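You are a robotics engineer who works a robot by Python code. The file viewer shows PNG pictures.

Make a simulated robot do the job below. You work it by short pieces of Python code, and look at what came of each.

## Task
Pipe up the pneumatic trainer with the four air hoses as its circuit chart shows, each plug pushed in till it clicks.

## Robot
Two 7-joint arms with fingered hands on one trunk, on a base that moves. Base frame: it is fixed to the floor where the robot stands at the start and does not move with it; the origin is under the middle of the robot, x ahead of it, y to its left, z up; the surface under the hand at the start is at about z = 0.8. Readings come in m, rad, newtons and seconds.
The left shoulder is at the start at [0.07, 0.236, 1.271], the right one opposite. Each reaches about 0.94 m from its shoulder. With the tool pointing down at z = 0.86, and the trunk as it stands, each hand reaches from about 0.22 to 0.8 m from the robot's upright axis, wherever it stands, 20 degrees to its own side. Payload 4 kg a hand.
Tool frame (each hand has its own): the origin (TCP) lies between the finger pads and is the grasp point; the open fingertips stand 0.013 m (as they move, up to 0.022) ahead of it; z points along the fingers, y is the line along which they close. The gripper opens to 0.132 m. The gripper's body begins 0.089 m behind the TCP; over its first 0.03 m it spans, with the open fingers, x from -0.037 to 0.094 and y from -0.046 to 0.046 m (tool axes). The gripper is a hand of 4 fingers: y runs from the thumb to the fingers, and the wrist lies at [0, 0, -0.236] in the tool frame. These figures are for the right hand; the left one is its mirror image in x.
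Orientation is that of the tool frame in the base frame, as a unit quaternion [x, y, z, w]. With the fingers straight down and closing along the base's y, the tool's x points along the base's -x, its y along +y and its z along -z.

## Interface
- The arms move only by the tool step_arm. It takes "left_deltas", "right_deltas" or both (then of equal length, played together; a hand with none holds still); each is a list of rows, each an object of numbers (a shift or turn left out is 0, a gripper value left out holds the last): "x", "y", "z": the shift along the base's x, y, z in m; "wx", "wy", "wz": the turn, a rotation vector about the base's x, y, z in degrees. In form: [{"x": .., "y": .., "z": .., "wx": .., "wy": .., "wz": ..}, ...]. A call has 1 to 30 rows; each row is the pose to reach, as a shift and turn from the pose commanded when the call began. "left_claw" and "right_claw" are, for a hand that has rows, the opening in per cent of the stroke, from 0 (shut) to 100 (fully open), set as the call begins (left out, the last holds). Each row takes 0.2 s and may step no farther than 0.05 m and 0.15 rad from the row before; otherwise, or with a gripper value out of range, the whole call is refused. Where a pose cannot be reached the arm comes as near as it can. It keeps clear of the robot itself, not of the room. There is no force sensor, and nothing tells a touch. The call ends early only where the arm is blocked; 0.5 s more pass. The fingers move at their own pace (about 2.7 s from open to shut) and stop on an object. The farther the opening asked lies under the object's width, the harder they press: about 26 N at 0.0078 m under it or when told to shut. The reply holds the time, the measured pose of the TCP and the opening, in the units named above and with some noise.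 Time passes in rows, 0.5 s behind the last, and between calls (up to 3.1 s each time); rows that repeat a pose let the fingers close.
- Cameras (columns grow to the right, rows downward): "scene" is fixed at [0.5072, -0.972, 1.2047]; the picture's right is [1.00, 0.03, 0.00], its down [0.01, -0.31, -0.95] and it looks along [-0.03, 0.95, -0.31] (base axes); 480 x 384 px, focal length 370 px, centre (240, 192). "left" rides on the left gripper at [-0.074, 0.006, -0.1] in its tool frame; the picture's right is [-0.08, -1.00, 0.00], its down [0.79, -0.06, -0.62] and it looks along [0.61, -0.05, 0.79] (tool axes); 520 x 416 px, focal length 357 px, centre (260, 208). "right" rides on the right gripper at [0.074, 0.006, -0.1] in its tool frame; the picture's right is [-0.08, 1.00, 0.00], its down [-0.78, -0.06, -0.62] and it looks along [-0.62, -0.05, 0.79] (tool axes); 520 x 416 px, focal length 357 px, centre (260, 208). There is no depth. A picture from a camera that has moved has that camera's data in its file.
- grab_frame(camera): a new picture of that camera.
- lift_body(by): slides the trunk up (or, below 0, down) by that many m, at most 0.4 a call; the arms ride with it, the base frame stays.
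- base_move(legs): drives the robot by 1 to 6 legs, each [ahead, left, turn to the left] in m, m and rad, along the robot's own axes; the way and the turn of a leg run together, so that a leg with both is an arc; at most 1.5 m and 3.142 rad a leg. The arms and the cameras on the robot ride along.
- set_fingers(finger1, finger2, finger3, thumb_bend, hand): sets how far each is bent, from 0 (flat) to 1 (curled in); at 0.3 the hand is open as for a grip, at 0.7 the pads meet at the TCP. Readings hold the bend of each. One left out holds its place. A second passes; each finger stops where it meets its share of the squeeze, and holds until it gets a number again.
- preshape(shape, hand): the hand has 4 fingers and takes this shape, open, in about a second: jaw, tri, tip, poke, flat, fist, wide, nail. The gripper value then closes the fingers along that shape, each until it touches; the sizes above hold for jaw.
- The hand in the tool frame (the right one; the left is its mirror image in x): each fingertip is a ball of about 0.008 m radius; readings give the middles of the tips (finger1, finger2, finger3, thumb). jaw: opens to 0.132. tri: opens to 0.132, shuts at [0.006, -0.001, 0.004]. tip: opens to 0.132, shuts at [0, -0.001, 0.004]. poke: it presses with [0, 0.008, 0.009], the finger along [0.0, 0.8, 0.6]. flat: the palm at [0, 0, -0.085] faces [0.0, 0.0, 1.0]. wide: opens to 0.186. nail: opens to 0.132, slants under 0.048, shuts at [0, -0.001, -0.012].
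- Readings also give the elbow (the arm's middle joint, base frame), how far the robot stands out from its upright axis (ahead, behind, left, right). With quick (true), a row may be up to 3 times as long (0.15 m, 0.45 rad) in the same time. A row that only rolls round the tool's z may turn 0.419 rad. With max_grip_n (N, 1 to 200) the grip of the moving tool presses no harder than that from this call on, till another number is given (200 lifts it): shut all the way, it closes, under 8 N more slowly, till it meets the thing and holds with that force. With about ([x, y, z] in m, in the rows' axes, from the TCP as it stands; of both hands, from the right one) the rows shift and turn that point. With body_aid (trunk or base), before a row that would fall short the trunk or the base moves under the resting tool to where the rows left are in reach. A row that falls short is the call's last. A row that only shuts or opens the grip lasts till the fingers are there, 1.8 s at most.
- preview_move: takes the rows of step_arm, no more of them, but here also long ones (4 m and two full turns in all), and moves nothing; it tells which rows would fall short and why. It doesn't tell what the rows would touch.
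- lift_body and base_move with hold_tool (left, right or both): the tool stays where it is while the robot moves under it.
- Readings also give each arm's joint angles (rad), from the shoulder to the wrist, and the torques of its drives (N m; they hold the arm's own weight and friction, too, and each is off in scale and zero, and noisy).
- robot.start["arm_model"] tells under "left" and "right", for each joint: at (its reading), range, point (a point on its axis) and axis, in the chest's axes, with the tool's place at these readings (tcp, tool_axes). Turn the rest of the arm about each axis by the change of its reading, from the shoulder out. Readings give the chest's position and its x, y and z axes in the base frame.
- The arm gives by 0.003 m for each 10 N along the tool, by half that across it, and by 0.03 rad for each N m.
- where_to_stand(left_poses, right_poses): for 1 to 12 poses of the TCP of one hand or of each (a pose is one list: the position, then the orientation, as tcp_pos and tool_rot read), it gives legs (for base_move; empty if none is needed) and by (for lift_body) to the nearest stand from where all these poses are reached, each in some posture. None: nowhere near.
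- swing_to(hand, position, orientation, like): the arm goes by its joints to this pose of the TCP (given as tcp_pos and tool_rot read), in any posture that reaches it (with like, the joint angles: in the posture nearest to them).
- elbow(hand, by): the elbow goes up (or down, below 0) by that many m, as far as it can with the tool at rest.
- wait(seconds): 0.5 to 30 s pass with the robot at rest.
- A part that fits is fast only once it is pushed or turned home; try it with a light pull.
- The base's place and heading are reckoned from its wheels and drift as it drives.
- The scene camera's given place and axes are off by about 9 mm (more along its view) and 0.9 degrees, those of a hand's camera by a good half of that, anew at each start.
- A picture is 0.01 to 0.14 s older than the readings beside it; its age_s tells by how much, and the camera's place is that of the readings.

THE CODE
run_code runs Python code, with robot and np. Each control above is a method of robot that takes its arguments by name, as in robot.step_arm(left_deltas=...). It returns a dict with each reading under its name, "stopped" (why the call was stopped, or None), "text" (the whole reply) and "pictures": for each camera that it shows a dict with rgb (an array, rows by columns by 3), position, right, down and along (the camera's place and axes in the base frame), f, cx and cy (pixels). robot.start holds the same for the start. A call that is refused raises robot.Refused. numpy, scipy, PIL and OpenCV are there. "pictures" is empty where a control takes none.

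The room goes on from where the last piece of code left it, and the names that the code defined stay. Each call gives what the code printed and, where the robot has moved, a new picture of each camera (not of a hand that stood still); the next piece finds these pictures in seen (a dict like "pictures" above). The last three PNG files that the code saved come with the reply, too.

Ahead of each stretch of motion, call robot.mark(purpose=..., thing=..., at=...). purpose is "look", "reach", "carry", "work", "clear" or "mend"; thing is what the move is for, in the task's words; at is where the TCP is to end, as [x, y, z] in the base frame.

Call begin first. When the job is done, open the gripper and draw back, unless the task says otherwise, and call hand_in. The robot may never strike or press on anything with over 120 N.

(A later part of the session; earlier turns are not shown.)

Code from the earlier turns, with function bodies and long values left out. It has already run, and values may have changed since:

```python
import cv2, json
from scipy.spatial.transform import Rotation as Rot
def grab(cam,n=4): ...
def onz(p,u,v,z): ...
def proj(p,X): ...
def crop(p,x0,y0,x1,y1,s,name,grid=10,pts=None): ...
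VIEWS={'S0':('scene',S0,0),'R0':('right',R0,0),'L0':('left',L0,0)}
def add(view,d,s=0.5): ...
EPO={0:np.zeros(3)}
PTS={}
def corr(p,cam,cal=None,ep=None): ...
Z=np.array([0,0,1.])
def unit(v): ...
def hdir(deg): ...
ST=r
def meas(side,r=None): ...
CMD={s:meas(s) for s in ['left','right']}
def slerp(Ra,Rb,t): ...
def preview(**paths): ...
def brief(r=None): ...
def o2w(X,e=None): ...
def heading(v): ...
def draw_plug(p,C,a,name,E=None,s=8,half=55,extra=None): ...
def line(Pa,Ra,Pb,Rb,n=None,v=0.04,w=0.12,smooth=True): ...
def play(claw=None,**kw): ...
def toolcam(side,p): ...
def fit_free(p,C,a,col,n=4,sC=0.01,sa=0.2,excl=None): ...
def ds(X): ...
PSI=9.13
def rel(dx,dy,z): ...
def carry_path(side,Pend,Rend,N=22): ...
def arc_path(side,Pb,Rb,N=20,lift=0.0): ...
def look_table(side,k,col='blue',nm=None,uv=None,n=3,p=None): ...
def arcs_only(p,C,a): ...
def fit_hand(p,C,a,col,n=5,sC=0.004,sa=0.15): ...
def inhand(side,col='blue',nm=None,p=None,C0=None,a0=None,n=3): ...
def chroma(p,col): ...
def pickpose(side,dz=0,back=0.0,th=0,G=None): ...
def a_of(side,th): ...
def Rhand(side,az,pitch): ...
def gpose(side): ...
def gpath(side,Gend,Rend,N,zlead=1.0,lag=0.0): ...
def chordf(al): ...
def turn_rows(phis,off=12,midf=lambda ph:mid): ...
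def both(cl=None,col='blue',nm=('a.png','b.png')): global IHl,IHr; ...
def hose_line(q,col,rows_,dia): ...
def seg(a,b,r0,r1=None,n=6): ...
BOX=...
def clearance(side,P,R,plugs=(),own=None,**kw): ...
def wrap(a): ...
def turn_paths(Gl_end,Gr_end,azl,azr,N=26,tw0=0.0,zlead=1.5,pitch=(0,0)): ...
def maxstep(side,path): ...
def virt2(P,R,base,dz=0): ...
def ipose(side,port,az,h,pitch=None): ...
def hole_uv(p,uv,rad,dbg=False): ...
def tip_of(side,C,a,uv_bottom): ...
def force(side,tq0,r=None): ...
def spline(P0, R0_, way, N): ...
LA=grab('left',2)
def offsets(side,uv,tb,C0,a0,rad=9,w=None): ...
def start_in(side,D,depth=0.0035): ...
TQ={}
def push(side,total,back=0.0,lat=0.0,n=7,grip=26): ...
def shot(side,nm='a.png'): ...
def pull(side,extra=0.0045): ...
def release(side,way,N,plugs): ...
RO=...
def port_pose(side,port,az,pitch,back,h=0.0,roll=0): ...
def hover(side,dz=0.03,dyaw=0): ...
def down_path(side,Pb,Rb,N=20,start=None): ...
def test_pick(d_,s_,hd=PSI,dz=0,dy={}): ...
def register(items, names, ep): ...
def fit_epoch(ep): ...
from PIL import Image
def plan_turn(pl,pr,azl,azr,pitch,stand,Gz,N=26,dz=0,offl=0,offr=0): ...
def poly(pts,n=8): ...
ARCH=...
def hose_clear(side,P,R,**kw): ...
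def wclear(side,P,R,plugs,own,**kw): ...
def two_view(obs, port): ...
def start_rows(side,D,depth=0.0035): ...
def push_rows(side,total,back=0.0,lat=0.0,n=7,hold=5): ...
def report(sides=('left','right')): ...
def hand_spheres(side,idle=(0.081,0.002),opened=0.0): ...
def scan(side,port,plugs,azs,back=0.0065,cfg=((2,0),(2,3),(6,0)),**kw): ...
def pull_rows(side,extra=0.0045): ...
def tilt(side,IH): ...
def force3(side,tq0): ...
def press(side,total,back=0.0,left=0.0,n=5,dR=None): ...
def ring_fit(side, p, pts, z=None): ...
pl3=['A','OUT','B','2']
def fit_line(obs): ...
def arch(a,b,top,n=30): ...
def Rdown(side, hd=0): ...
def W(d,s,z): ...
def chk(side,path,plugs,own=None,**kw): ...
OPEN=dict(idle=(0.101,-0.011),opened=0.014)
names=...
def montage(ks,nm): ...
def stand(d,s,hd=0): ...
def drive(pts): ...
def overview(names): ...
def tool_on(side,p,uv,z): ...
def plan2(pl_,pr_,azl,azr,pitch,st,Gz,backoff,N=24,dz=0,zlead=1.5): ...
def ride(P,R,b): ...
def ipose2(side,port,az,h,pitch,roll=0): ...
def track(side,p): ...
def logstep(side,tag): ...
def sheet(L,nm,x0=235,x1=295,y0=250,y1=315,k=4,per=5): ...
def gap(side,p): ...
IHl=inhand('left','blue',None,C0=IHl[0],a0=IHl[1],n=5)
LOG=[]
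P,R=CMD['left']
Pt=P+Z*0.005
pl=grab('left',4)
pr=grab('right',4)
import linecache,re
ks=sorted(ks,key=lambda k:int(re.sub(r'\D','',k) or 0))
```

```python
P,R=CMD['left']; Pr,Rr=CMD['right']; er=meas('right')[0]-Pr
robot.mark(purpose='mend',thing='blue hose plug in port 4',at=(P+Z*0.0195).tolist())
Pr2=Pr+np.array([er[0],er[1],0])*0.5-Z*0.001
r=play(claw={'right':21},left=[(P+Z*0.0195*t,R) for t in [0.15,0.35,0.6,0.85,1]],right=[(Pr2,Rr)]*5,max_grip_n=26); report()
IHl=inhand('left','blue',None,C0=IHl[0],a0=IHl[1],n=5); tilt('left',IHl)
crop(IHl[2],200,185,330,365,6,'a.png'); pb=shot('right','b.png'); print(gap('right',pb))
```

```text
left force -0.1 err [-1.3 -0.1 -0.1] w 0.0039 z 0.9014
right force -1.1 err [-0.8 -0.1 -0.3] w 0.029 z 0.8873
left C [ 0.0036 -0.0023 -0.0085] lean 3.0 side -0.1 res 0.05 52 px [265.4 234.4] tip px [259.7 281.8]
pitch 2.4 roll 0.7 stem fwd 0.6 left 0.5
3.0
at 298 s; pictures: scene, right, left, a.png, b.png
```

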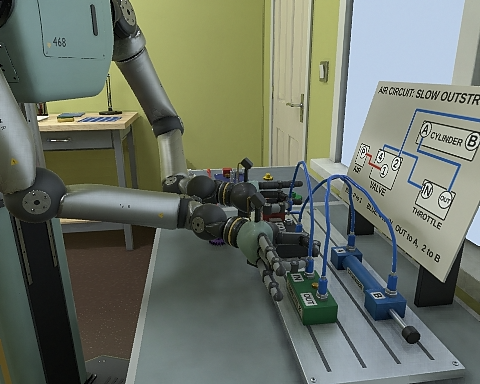

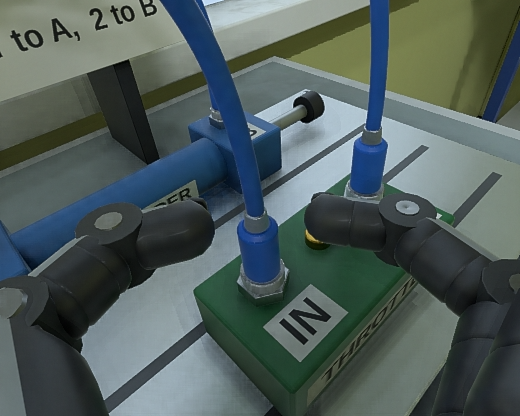

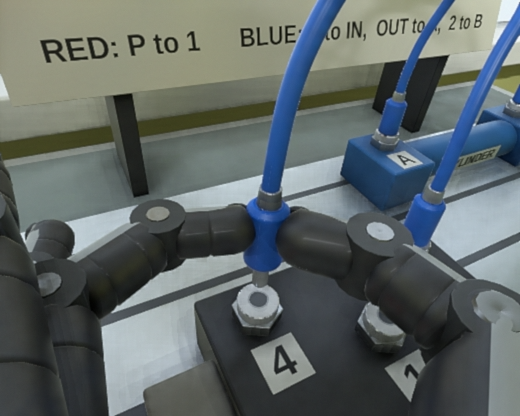

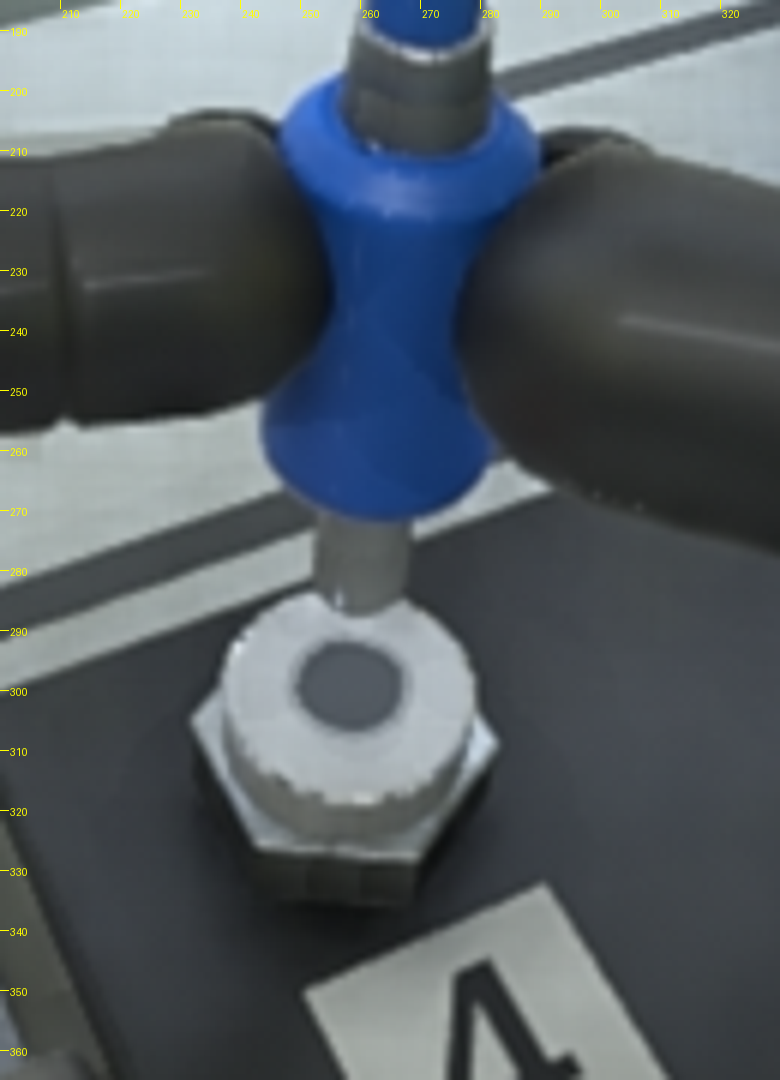

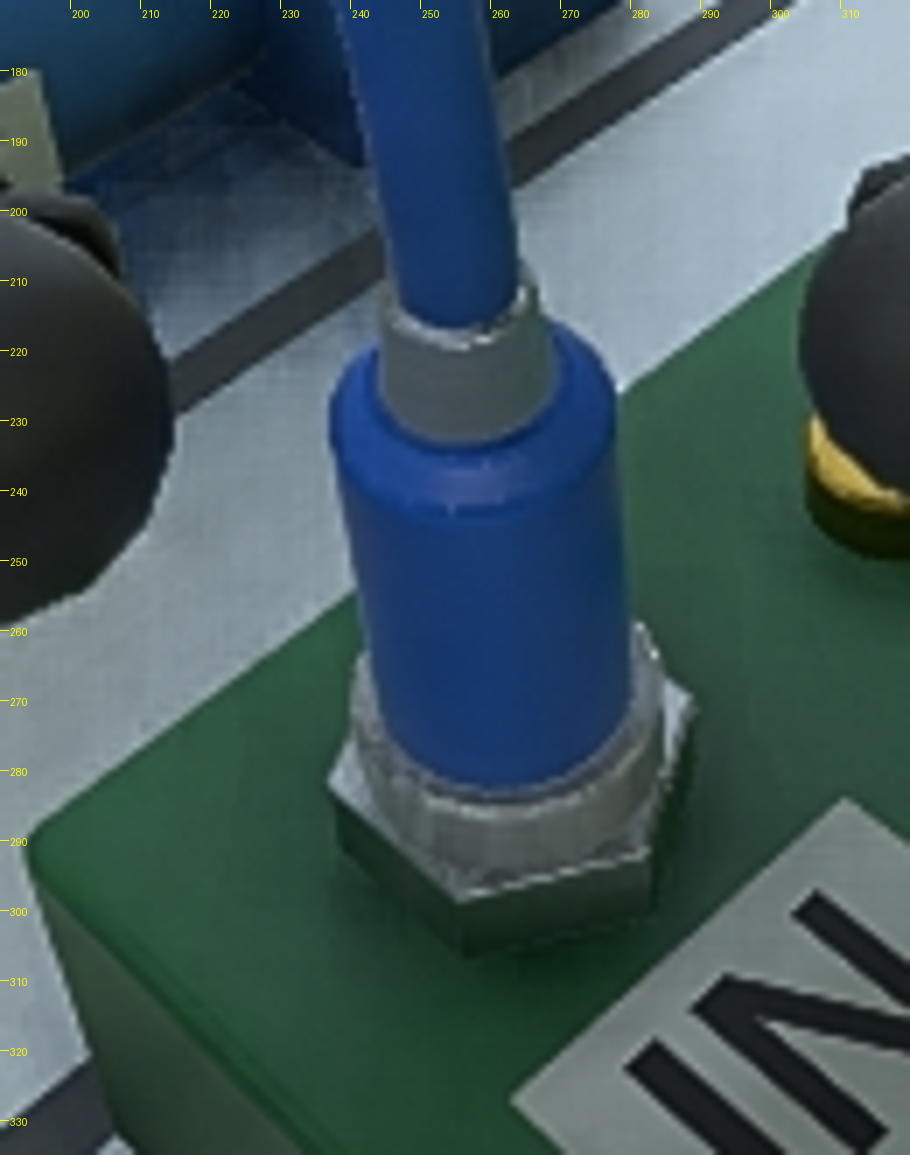

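```python
Dl=offsets('left',(258.3,299.3),(259.8,287.8),np.array([0.0050,-0.0023,-0.0068]),a_of('left',2.4))
robot.mark(purpose='work',thing='blue hose plug into port 4',at=(CMD['left'][0]+Dl-Z*0.0145).tolist())
TQ['left']=np.array(ST['left_joint torques'])
assert np.linalg.norm(Dl[:2])<0.003 and -0.013<Dl[2]<-0.007
r=play(left=start_rows('left',Dl),max_grip_n=26); report(['left']); print(force3('left',TQ['left']))
pa=shot('left','a.png')
```

```text
left hole px [258.4 299.3 230.3] ring px expected 41.7 tip [ 0.0308 -0.0026 -0.0061] model [ 0.0303 -0.0023 -0.0057] hole-tip [ -0.3   0.  -10. ]
left force 1.0 err [-0.3 -0.  -0. ] w 0.0037 z 0.888
F on hand fwd 0.9 left -1.1 up 1.2
at 299 s; pictures: scene, left, a.png
```

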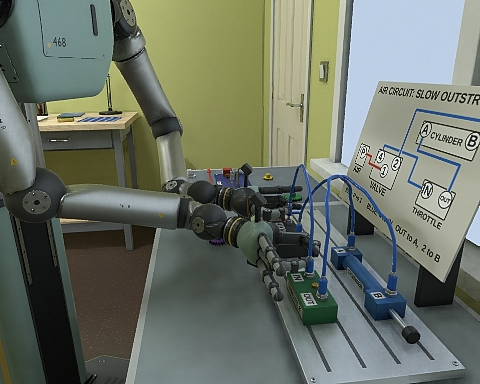

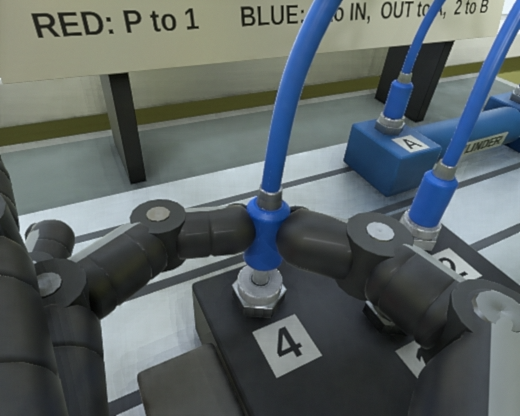

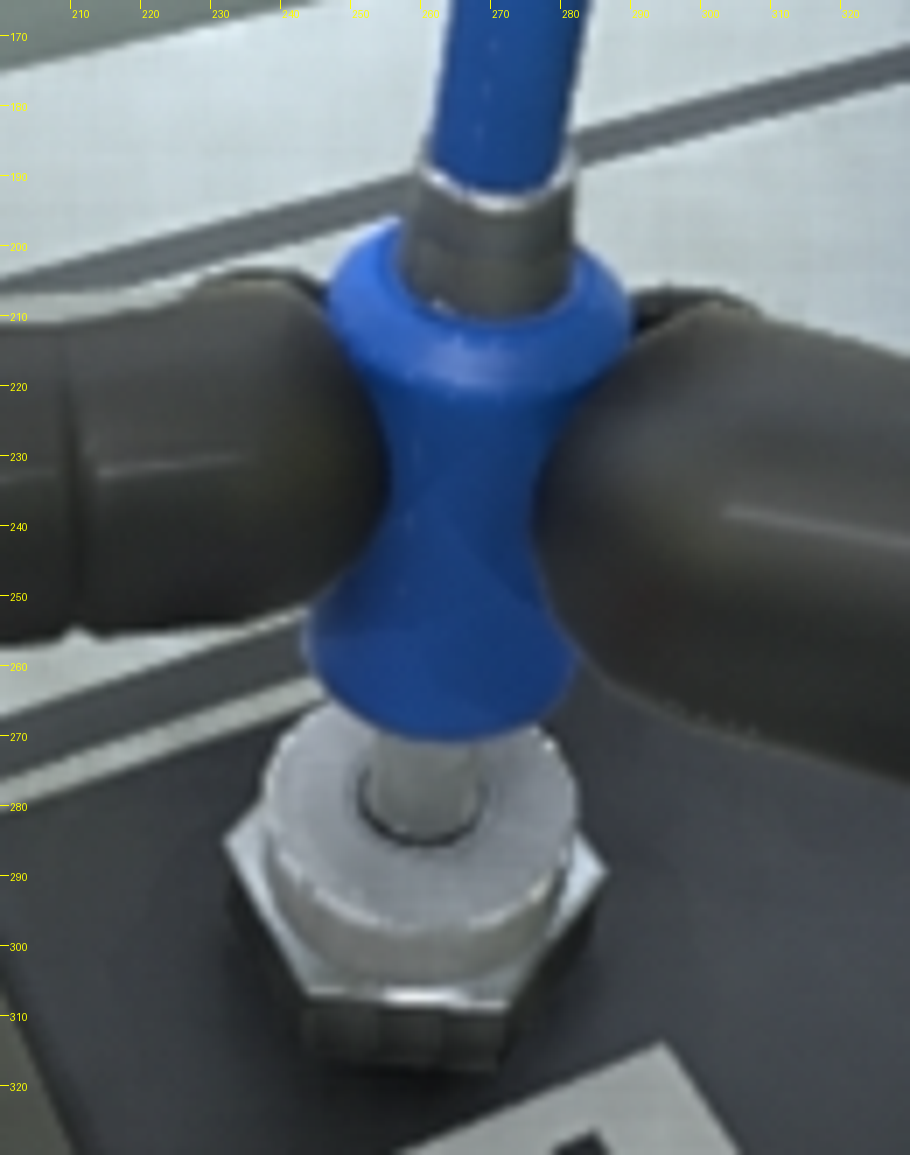

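```python
r=play(left=push_rows('left',0.0245,back=0.0008,hold=1),max_grip_n=26); report(['left']); print(force3('left',TQ['left']),ST['left_fingertips'])
pa=shot('left','a.png'); print(gap('left',pa),track('left',pa))
```

```text
left force 24.1 err [-0.3 -1.4 11.4] w 0.004 z 0.8749
F on hand fwd 6.0 left -3.6 up 24.5 [[-0.0238, 0.0888, -0.0014], [0.0005, 0.0095, -0.0113], [0.0234, 0.077, 0.003], [-0.0005, -0.014, -0.0133]]
4.7 269.03481012655857
at 301 s; pictures: scene, left, a.png
```

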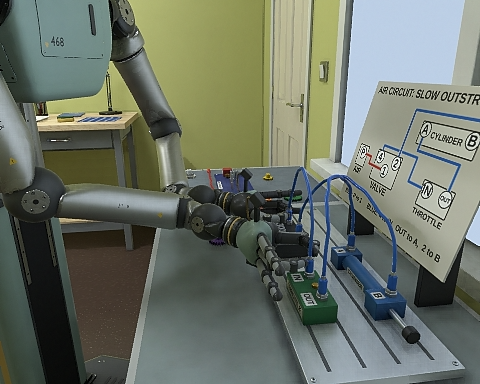

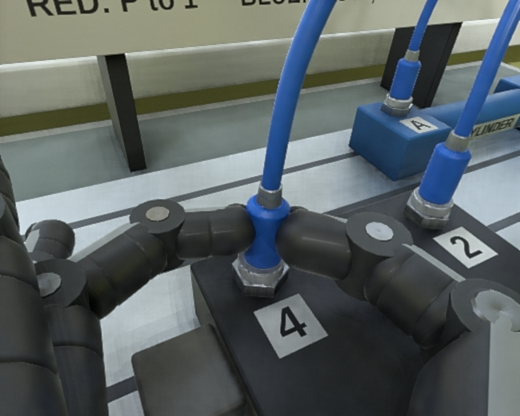

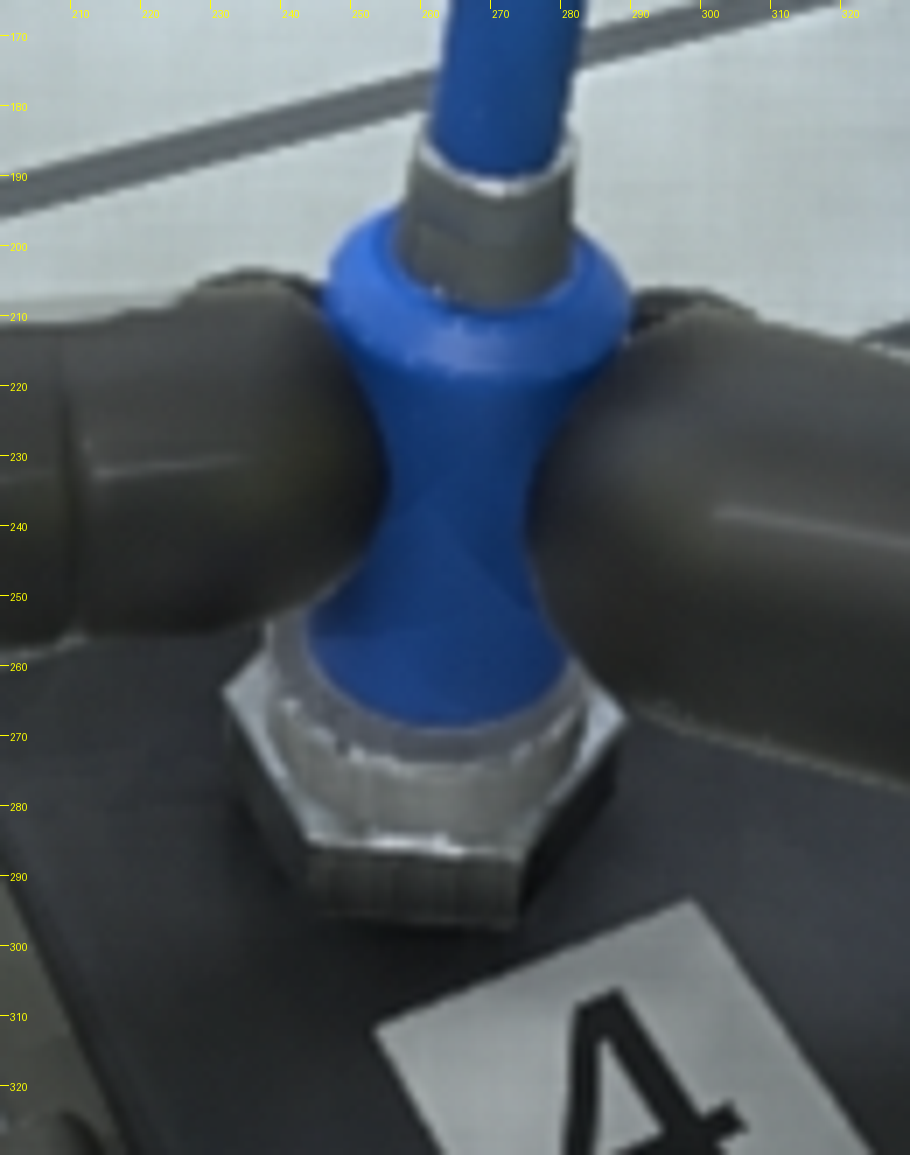

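```python
print(gap('left',LA),gap('right',RO))
def tile(L,nm,k=7,w=70,h=70):
    ims=[]
    for tag,p,u,v in L:
        im=cv2.resize(p['rgb'][int(v-h/2):int(v+h/2),int(u-w/2):int(u+w/2)],None,fx=k,fy=k,interpolation=cv2.INTER_CUBIC); cv2.putText(im,tag,(2,18),0,0.7,(255,255,0),2); ims.append(im)
    if len(ims)%2: ims.append(ims[0]*0)
    Image.fromarray(np.vstack([np.hstack(ims[i:i+2]) for i in range(0,len(ims),2)])).save(nm)
pa=grab('left',6); pb=grab('right',6)
tile([('A (left cam)',LA,262,272),('OUT (right cam)',RO,258,268),('4',pa,262,268),('IN',pb,260,280)],'a.png')
crop(pa,400,135,480,240,9,'b.png')
```

```text
4.2 10.5
at 301 s; pictures: a.png, b.png
```

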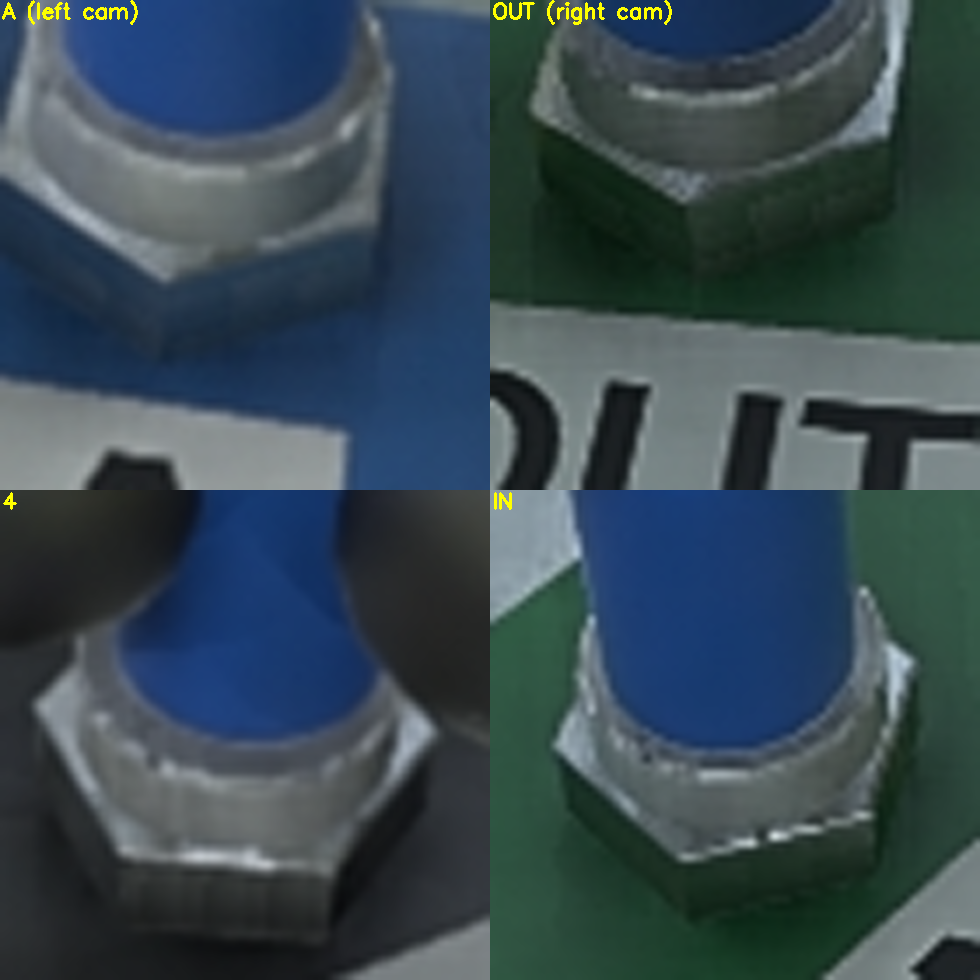

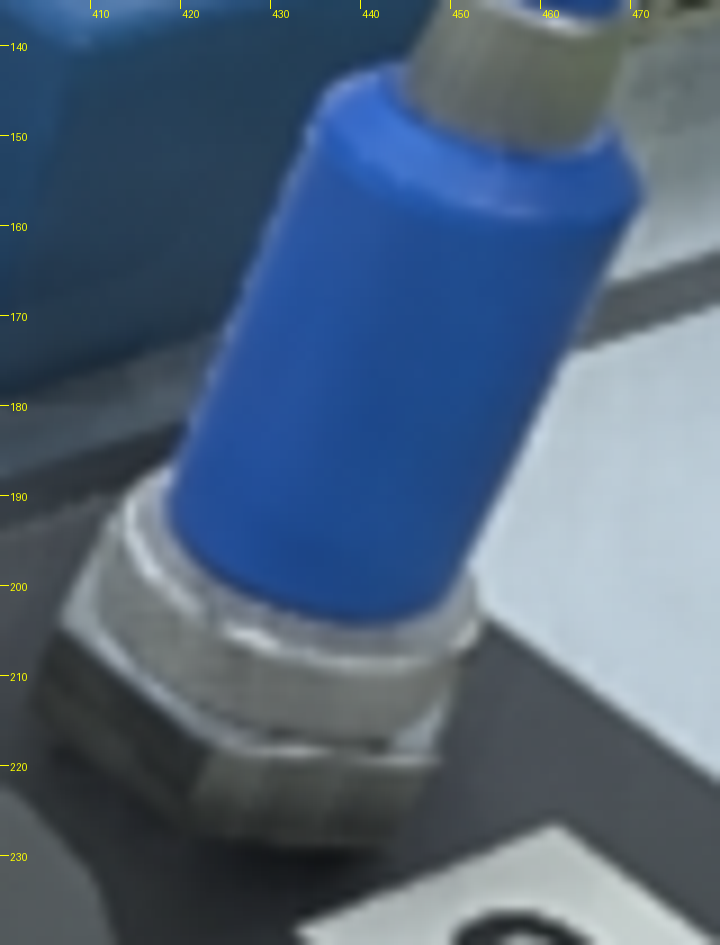

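```python
Pm,Rm=meas('left'); P,R=CMD['left']; h=unit([R[0,2],R[1,2],0])
Pt=np.array([P[0],P[1],Pm[2]+0.0026])+h*0.0006
robot.mark(purpose='work',thing='blue hose plug in port 4 (light pull)',at=Pt.tolist())
r=play(left=[(P+(Pt-P)*t,R) for t in [0.35,0.7,0.9,1.0]],max_grip_n=26); report(['left']); print(force3('left',TQ['left']))
pa=shot('left','a.png'); print(gap('left',pa),track('left',pa))
```

```text
left force -1.6 err [-0.3  0.1 -1.9] w 0.0039 z 0.8756
F on hand fwd 3.9 left -0.2 up -1.9
4.1 269.5992907801369
at 302 s; pictures: scene, left, a.png
```

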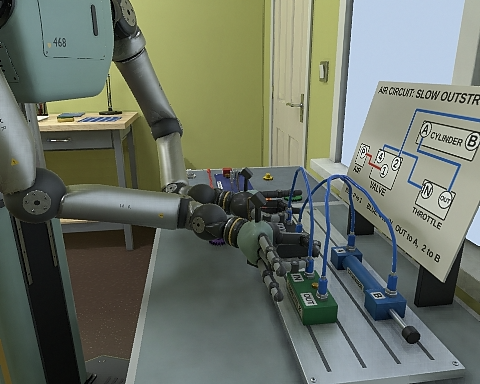

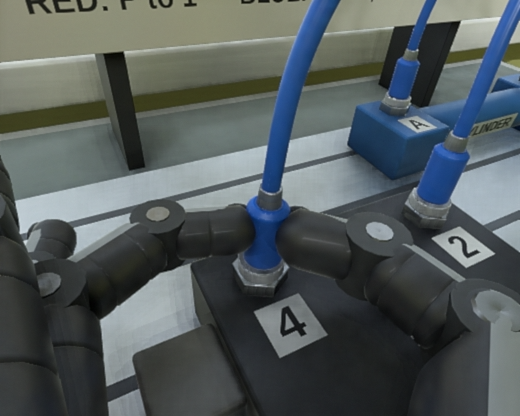

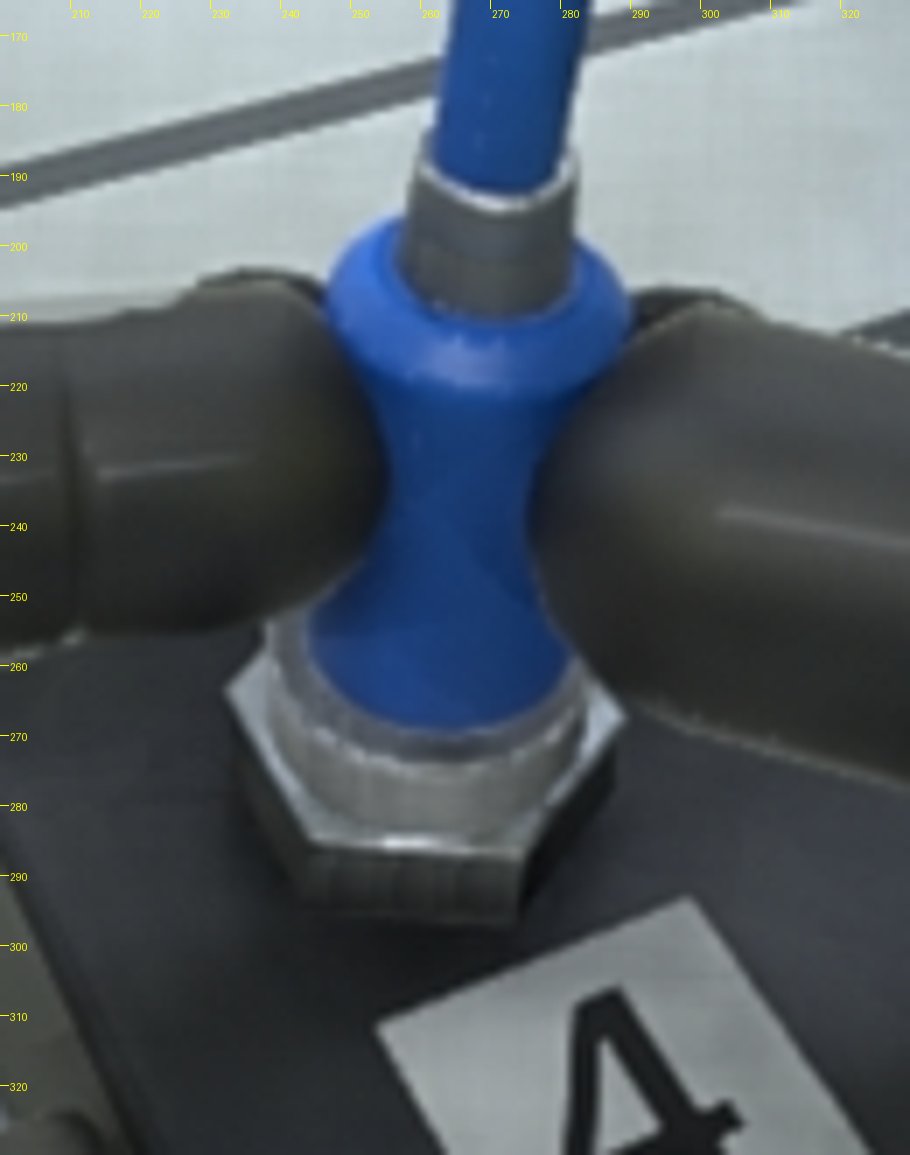

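```python
ARCH['4IN']=arch('4','IN',1.035); pl6=pl3+['4','IN']
print(ds(PTS['red_near']),ds(PTS['red_far']),BOX)
STR=(-0.02,0.235,0); b=stand(*STR)
ps={}
for s,key in [('left','red_far'),('right','red_near')]:
    P,R=CMD[s]; 
    if s=='left': P=P-Z*0.002
    h=unit([R[0,2],R[1,2],0]); d_,s_=ds(PTS[key])[:2]
    Pe,Re=virt2(W(d_-0.01,s_,0.93),Rdown(s),b); Rm_=slerp(R,Re,0.75)
    P1=P-h*0.03+Z*0.012
    ps[s]=spline(P,R,[(P1,R),(P1+(Pe-P1)*np.array([0.45,0.45,0.7]),slerp(R,Re,0.25)),(Pe,Rm_)],14)
    print(s,[ds(o2w(x[0])).round(3).tolist() for x in ps[s][::3]+ps[s][-1:]]); chk(s,ps[s],pl6,**OPEN)
p2={}
for s,key in [('left','red_far'),('right','red_near')]:
    d_,s_=ds(PTS[key])[:2]; P,R=virt2(W(d_,s_,0.85),Rdown(s),b); p2[s]=ps[s]+line(*ps[s][-1],P,R,n=6)+[(P-Z*0.03,R),(P-Z*0.05,R)]
print([l[:200] for l in preview(**p2)['text'].split('\n') if 'fingertips' not in l])
```

```text
[0.4046 0.0282 0.8083] [0.4046 0.445  0.8082] [(0.502, 0.579, -0.349, -0.22, 0.849), (0.516, 0.574, -0.163, -0.105, 0.849), (0.526, 0.556, -0.22, -0.192, 0.845), (0.502, 0.557, -0.568, -0.459, 0.849), (0.533, 0.544, -0.519, -0.508, 0.856), (0.623, 0.67, -0.415, -0.377, 0.849), (0.622, 0.67, -0.576, -0.536, 0.849), (0.632, 0.66, -0.54, -0.41, 0.848), (0.633, 0.653, -0.645, -0.576, 0.844), (0.476, 0.692, -0.68, -0.065, 0.817), (0.57, 0.615, -0.138, -0.128, 0.838), (0.23, 0.81, -0.754, 0.5, 0.801), (0.371, 0.421, -0.233, -0.183, 0.822), (0.752, 0.8, -0.245, -0.225, 0.95), (0.718, 0.77, -0.54, -0.52, 0.89), (0.828, 0.95, -1.2, 0.43, 0.846)]
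left [[0.555, -0.239, 0.881], [0.522, -0.21, 0.902], [0.497, -0.171, 0.92], [0.475, -0.14, 0.927], [0.46, -0.12, 0.93], [0.458, -0.116, 0.93]]
left solid -0(P) -3(P) 9 25 43 58 70 77 83 88 91 93 92 91
left hose 20 31 43 57 70 85 98 108 118 121 117 112 108 105 (np.float64(0.018), np.float64(0.158))
right [[0.534, -0.477, 0.894], [0.48, -0.472, 0.911], [0.413, -0.489, 0.923], [0.357, -0.499, 0.928], [0.321, -0.506, 0.93], [0.315, -0.507, 0.93]]
right solid 17 31 39 54 70 88 105 108 111 115 118 120 122 123
right hose 19 32 40 54 75 98 121 144 150 150 150 149 148 147 (np.float64(0.025), np.float64(0.18))
['every row is in reach']
at 302 s; pictures: scene
```

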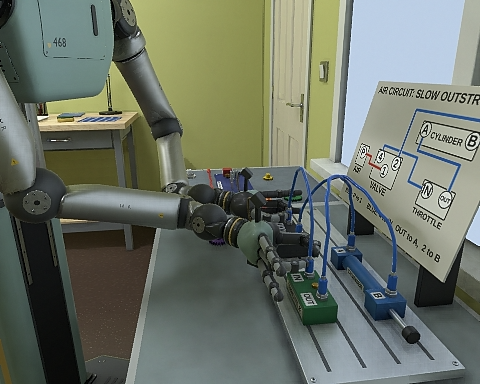

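```python
P,R=meas('left')
for idl in [(0.08,0.002),(0.09,-0.003),(0.101,-0.011)]: print(idl,wclear('left',P,R,pl6,'4',idle=idl,opened=0.012))
def wd(N=16):
    ps={}
    for s,key in [('left','red_far'),('right','red_near')]:
        P,R=CMD[s]
        if s=='left': P=P-Z*0.0015
        h=unit([R[0,2],R[1,2],0]); d_,s_=ds(PTS[key])[:2]
        Pe,Re=virt2(W(d_-0.01,s_,0.93),Rdown(s),b); Rm_=slerp(R,Re,0.72)
        way=[(P-h*0.004+Z*0.016,R)] if s=='left' else []
        P1=P-h*0.03+Z*(0.027 if s=='left' else 0.012)
        way+=[(P1,slerp(R,Re,0.05)),(P1+(Pe-P1)*np.array([0.45,0.45,0.7]),slerp(R,Re,0.3)),(Pe,Rm_)]
        ps[s]=spline(P,R,way,N)
    return ps
ps=wd(17)
for s in ps: chk(s,ps[s],pl6,'4' if s=='left' else 'IN',**OPEN)
b0=np.array(ST['robot x, y, heading']); b1=np.array(stand(-0.015,0.02,-5)); 
bs=[b0*(1-t)+b1*t for t in np.linspace(0,1,6)]+[b1*(1-t)+np.array(b)*t for t in np.linspace(0,1,6)[1:]]
for s in ps: chk(s,[ride(*ps[s][-1],x) for x in bs],pl6,**OPEN)
print(preview(**ps)['text'][:200])
print(ST['text'][:1800])
```

```text
(0.08, 0.002) (np.float64(0.003259056715577604), 'box1', np.int64(17))
(0.09, -0.003) (np.float64(-0.0010842389642893389), 'box1', np.int64(20))
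(0.101, -0.011) (np.float64(-0.0010714767476392908), 'box1', np.int64(17))
left solid 8(P) 10 15 23 33 44 55 65 73 78 82 86 90 92 93 94 93
left hose 15 16 24 35 46 58 71 83 93 103 112 120 118 116 114 112 111 (np.float64(0.016), np.float64(0.123))
right solid 35 42 47 50 54 64 78 94 106 108 111 114 116 118 120 121 122
right hose 17 24 35 42 53 68 86 105 124 140 144 146 148 149 151 152 153 (np.float64(0.02), np.float64(0.132))
left solid 93 112 124 124 124 124 124 124 124 124 124
left hose 111 176 242 308 365 422 469 516 564 612 660 (np.float64(0.177), np.float64(1.436))
right solid 122 122 120 122 109 99 100 111 121 120 122
right hose 153 129 108 108 101 84 96 112 139 176 218 (np.float64(0.233), np.float64(1.655))
every row is in reach
left fingertips at the last pose, as now bent (base frame): [[0.556, -0.044, 0.961], [0.475, -0.033, 0.942], [0.543, -0.005, 0.937], [0.453, -0.036, 0.939]]
right fingertips at t
time_s: 302.3
left_tcp_pos: [0.5985, -0.1471, 0.8756]
left_tool_rot: [0.123, 0.714, -0.1, 0.682]
left_gripper_width: 0.0039
left_shape: nail
left_bend: [0.15, 0.74, 0.27, 0.91]
left_fingertips: [[-0.0238, 0.0888, -0.0014], [0.0005, 0.0095, -0.0113], [0.0236, 0.077, 0.004], [-0.0005, -0.014, -0.0133]]
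left_joint angles: [0.194, 0.525, -1.279, 1.571, 1.049, -0.145, 2.096]
left_joint torques: [12.87, 0.58, 3.36, 9.7, 1.15, 1.6, 0.3]
left_elbow: [0.231, 0.1851, 1.026]
right_tcp_pos: [0.6139, -0.3922, 0.8864]
right_tool_rot: [0.703, -0.207, 0.653, 0.192]
right_gripper_width: 0.0289
right_shape: nail
right_bend: [0.0, 0.67, 0.01, 0.5]
right_fingertips: [[0.023, 0.1035, -0.0118], [0.0007, 0.0228, -0.011], [-0.0238, 0.1025, -0.0115], [-0.0003, -0.0247, -0.0117]]
right_joint angles: [0.112, -0.101, -0.731, 1.227, 1.112, 0.014, 1.745]
right_joint torques: [10.91, -5.68, -1.5, 8.49, 0.32, 0.99, 0.08]
right_elbow: [0.118, -0.3622, 0.9935]
left joints allow a turn about the tool's z of: [5.236, -1.571]
trunk travel left (down, up): [-0.815, 0.125]
robot x, y, heading: [0.0234, -0.1648, -0.192]
stands out: [0.64, 0.288, 0.463, 0.298]
chest position: [0.0261, -0.1615, 1.336]
chest axes: [[0.982, -0.1888, -0.0026], [0.1888, 0.982, -0.0008], [0.0027, 0.0002, 1.0]]
at 302 s; pictures: scene
```

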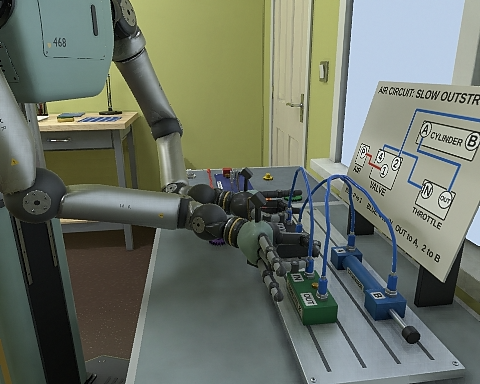

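```python
P,R=CMD['left']; P0=P-Z*0.0015; R2=R@Rot.from_rotvec([0,0,np.radians(1.5)]).as_matrix()
robot.mark(purpose='clear',thing='blue hose (4 to IN)',at=ps['left'][-1][0].tolist())
r=play(claw={'left':21},left=[(P0,R),(P0,slerp(R,R2,0.5)),(P0+Z*0.0005,R2),(P0+Z*0.0015,R2)],max_grip_n=8); print(r['left_gripper_width'],r['left_fingertips'])
pa=shot('left','a.png'); print(gap('left',pa)); L4pic=pa
ps=wd(17)
x=preview(**ps)['text'].split('\n')[0]; print(x)
if r['left_gripper_width']>0.022 and 'every row' in x: r=play(**ps); brief()
```

```text
0.026 [[-0.0231, 0.0949, -0.0059], [-0.0003, 0.0227, -0.0106], [0.023, 0.1005, -0.0103], [0.0, -0.0234, -0.0128]]
4.6
every row is in reach
t 308.1 base [0.0233, -0.1648, -0.192] trunk [-0.815, 0.125]
left [ 0.4699 -0.0378  0.9311] err mm [-0.5 -0.   1.1] deg [0.21 0.06 0.01] w 0.0289 q [ 0.85  1.22 -1.24  2.35 -0.97 -0.55  2.71] elb [0.31 0.35 1.24]
right [ 0.3901 -0.448   0.9298] err mm [-0.8 -1.1 -0.2] deg [ 0.28 -0.02  0.01] w 0.0289 q [ 0.38  1.05 -0.7   2.38 -1.28 -0.79  2.85] elb [ 0.08 -0.71  1.17]
at 308 s; pictures: scene, right, left, a.png
```

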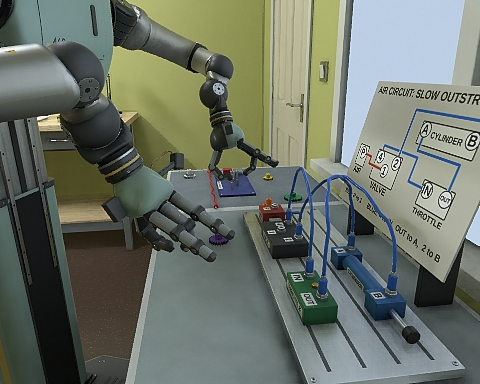

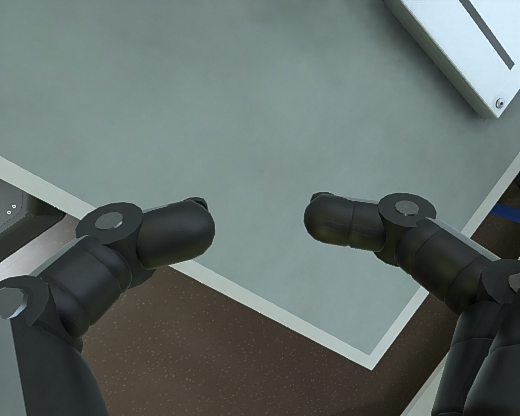

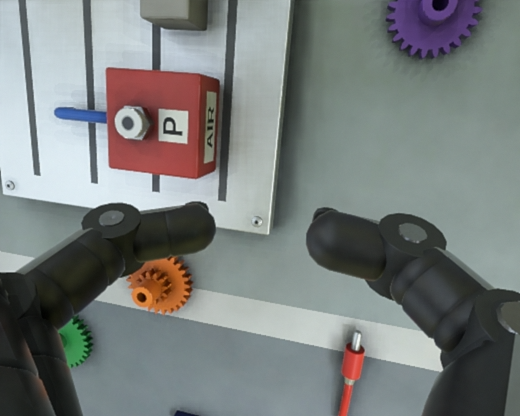

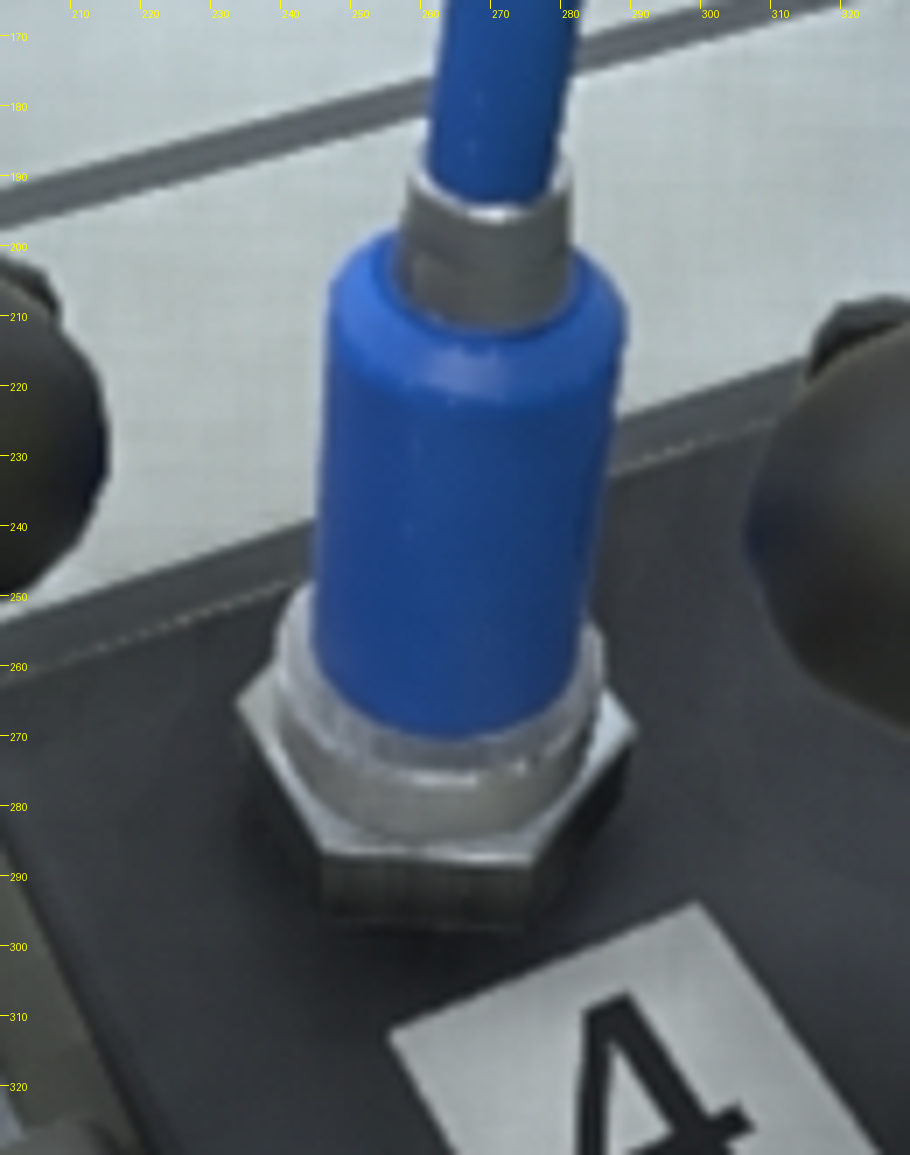

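```python
p=grab('left',3); VIEWS['e7l2']=('left',p,7); q=corr(p,'left',None,EPO[7])
print('P pred',proj(q,PTS['P']),hole_uv(p,(131,122.5),5),'red_near pred',proj(q,PTS['red_near']),'purple',proj(q,PTS['purpleH']))
robot.mark(purpose='reach',thing='red hose (P to 1)',at=W(0.395,0.028,0.93).tolist())
r=drive([stand(-0.015,0.02,-8),stand(*STR)])
EP=8; EPO[8]=EPO[7].copy()
pl,pr=overview(names)
```

```text
P pred [123.5405 125.1128] (np.float64(127.81824251198223), np.float64(123.27576004610175), np.float64(108.88735843281296)) red_near pred [347.7716 364.6349] purple [433.5294   5.9625]
t 311.5 base [-0.0539, 0.2393, 0.154] trunk [-0.814, 0.126]
left [0.3211 0.5066 0.93  ] err mm [0. 0. 0.] deg [0. 0. 0.] w 0.0289 q [ 0.85  1.22 -1.24  2.35 -0.97 -0.55  2.71] elb [0.04 0.81 1.24]
right [0.3881 0.095  0.9309] err mm [0. 0. 0.] deg [0. 0. 0.] w 0.0289 q [ 0.39  1.04 -0.7   2.38 -1.3  -0.79  2.86] elb [ 0.19 -0.25  1.16]
base ds [-0.0167  0.2403  0.    ] -0.22558440708935734
left {'silverH': array([465.7, 132.1]), 'red_far': array([292.4, 158.7]), 'bs2': array([296.4,  47.9])}
right {'P': array([513.1, 221.9]), 'scr1': array([374.6, 199.1]), 'purpleH': array([360.2, 376.6]), 'orange': array([439.1,  60.5]), 'red_near': array([213.7, 148.8])}
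at 311 s; pictures: scene, right, left, a.png, b.png
```

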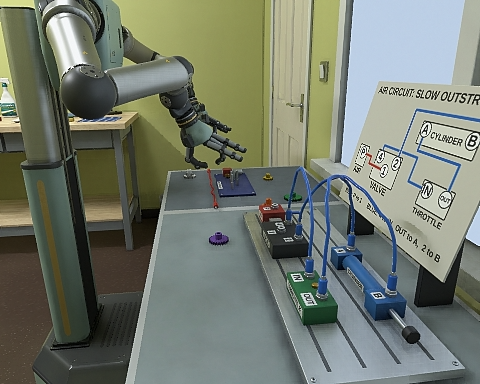

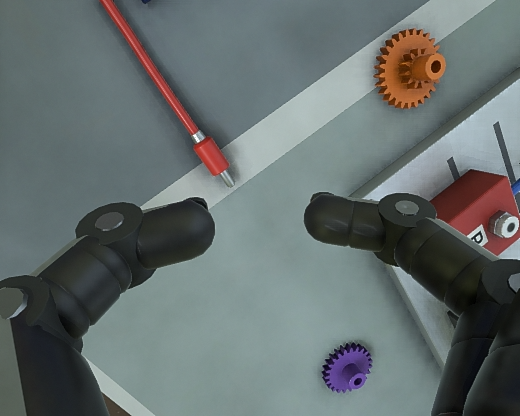

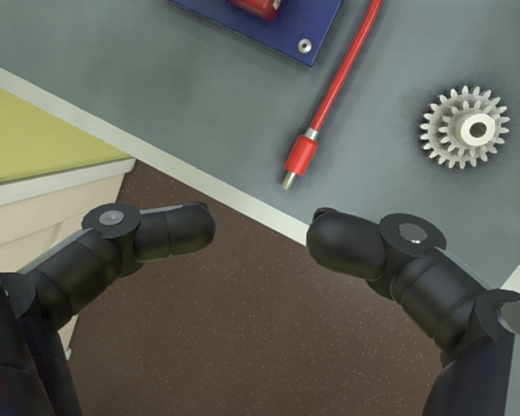

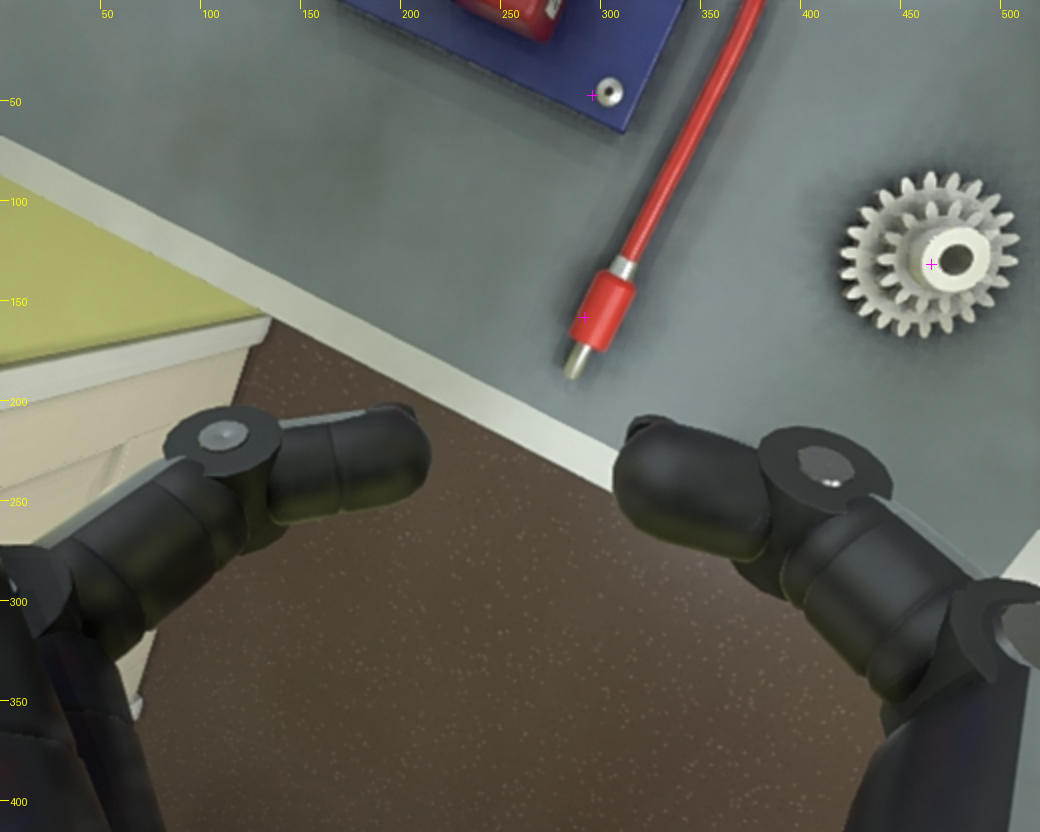

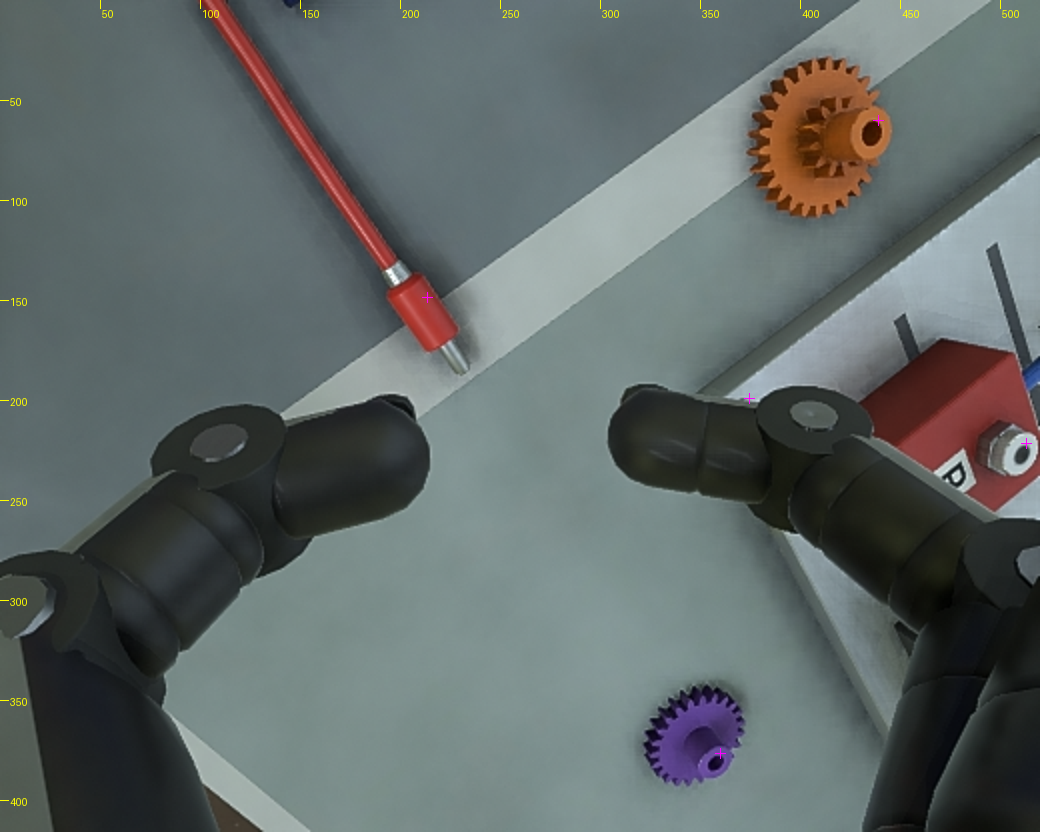

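```python
add('e8l',{'silverH':(478,129.5),'bs2':(304.5,45.8)},0.8); add('e8r',{'P':(510,227),'purpleH':(358,382),'orange':(436,66.5)},0.8)
fit_epoch(8); COL='red'
FT={}
for s,p,nm,uv in [('left',pl,'a.png',(301.5,155.5)),('right',pr,'b.png',(211.5,156.5))]:
    P,R=meas(s); C0=tool_on(s,p,uv,0.808); a0=R.T@(hdir(PSI+(90 if s=='left' else -90)))
    Ct,at,E,e=fit_free(toolcam(s,p),C0,a0,'red')
    Cw=P+R@Ct; aw=R@at
    print(s,'C0 world',ds(o2w(P+R@C0)),'fit',ds(o2w(Cw)),'heading',heading(aw)-PSI+np.degrees(EPO[EP][2]),aw[2],'res',e,len(E))
    draw_plug(toolcam(s,p),Ct,at,nm,E,s=8,half=45); FT[s]=(P+R@C0,aw,p)
q=corr(pl,'left',None,EPO[EP]); print('belt board corner',ds(onz(q,311.5,66,0.807)),ds(onz(q,168,0,0.807)),'hose',ds(onz(q,375,2,0.804)),'table end',ds(onz(q,130,160,0.801)),ds(onz(q,300,243,0.801)),'gear edge',ds(onz(q,420,132,0.806)))
q=corr(pr,'right',None,EPO[EP]); print('hose',ds(onz(q,107,2,0.804)),'orange edge',ds(onz(q,374,76,0.806)),'board corner',ds(onz(q,145,4,0.803)))
```

```text
epoch 8 [ 0.0028 -0.0002 -0.0003] rms 0.7770803553506033
left C0 world [0.4016 0.443  0.808 ] fit [0.4017 0.443  0.8093] heading 89.5147164885885 -0.11664402557323195 res 0.03952167605297063 73
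right C0 world [0.4035 0.0273 0.808 ] fit [0.4037 0.0271 0.8079] heading -89.83155067092208 -0.03928421730223336 res 0.07555550946990763 73
belt board corner [0.4241 0.3912 0.807 ] [0.5277 0.3919 0.807 ] hose [0.4063 0.3448 0.804 ] table end [0.5213 0.5055 0.801 ] [0.3779 0.5017 0.801 ] gear edge [0.3459 0.3989 0.806 ]
hose [0.4065 0.1319 0.804 ] orange edge [0.5348 0.0064 0.806 ] board corner [0.4239 0.1213 0.803 ]
at 311 s; pictures: a.png, b.png
```

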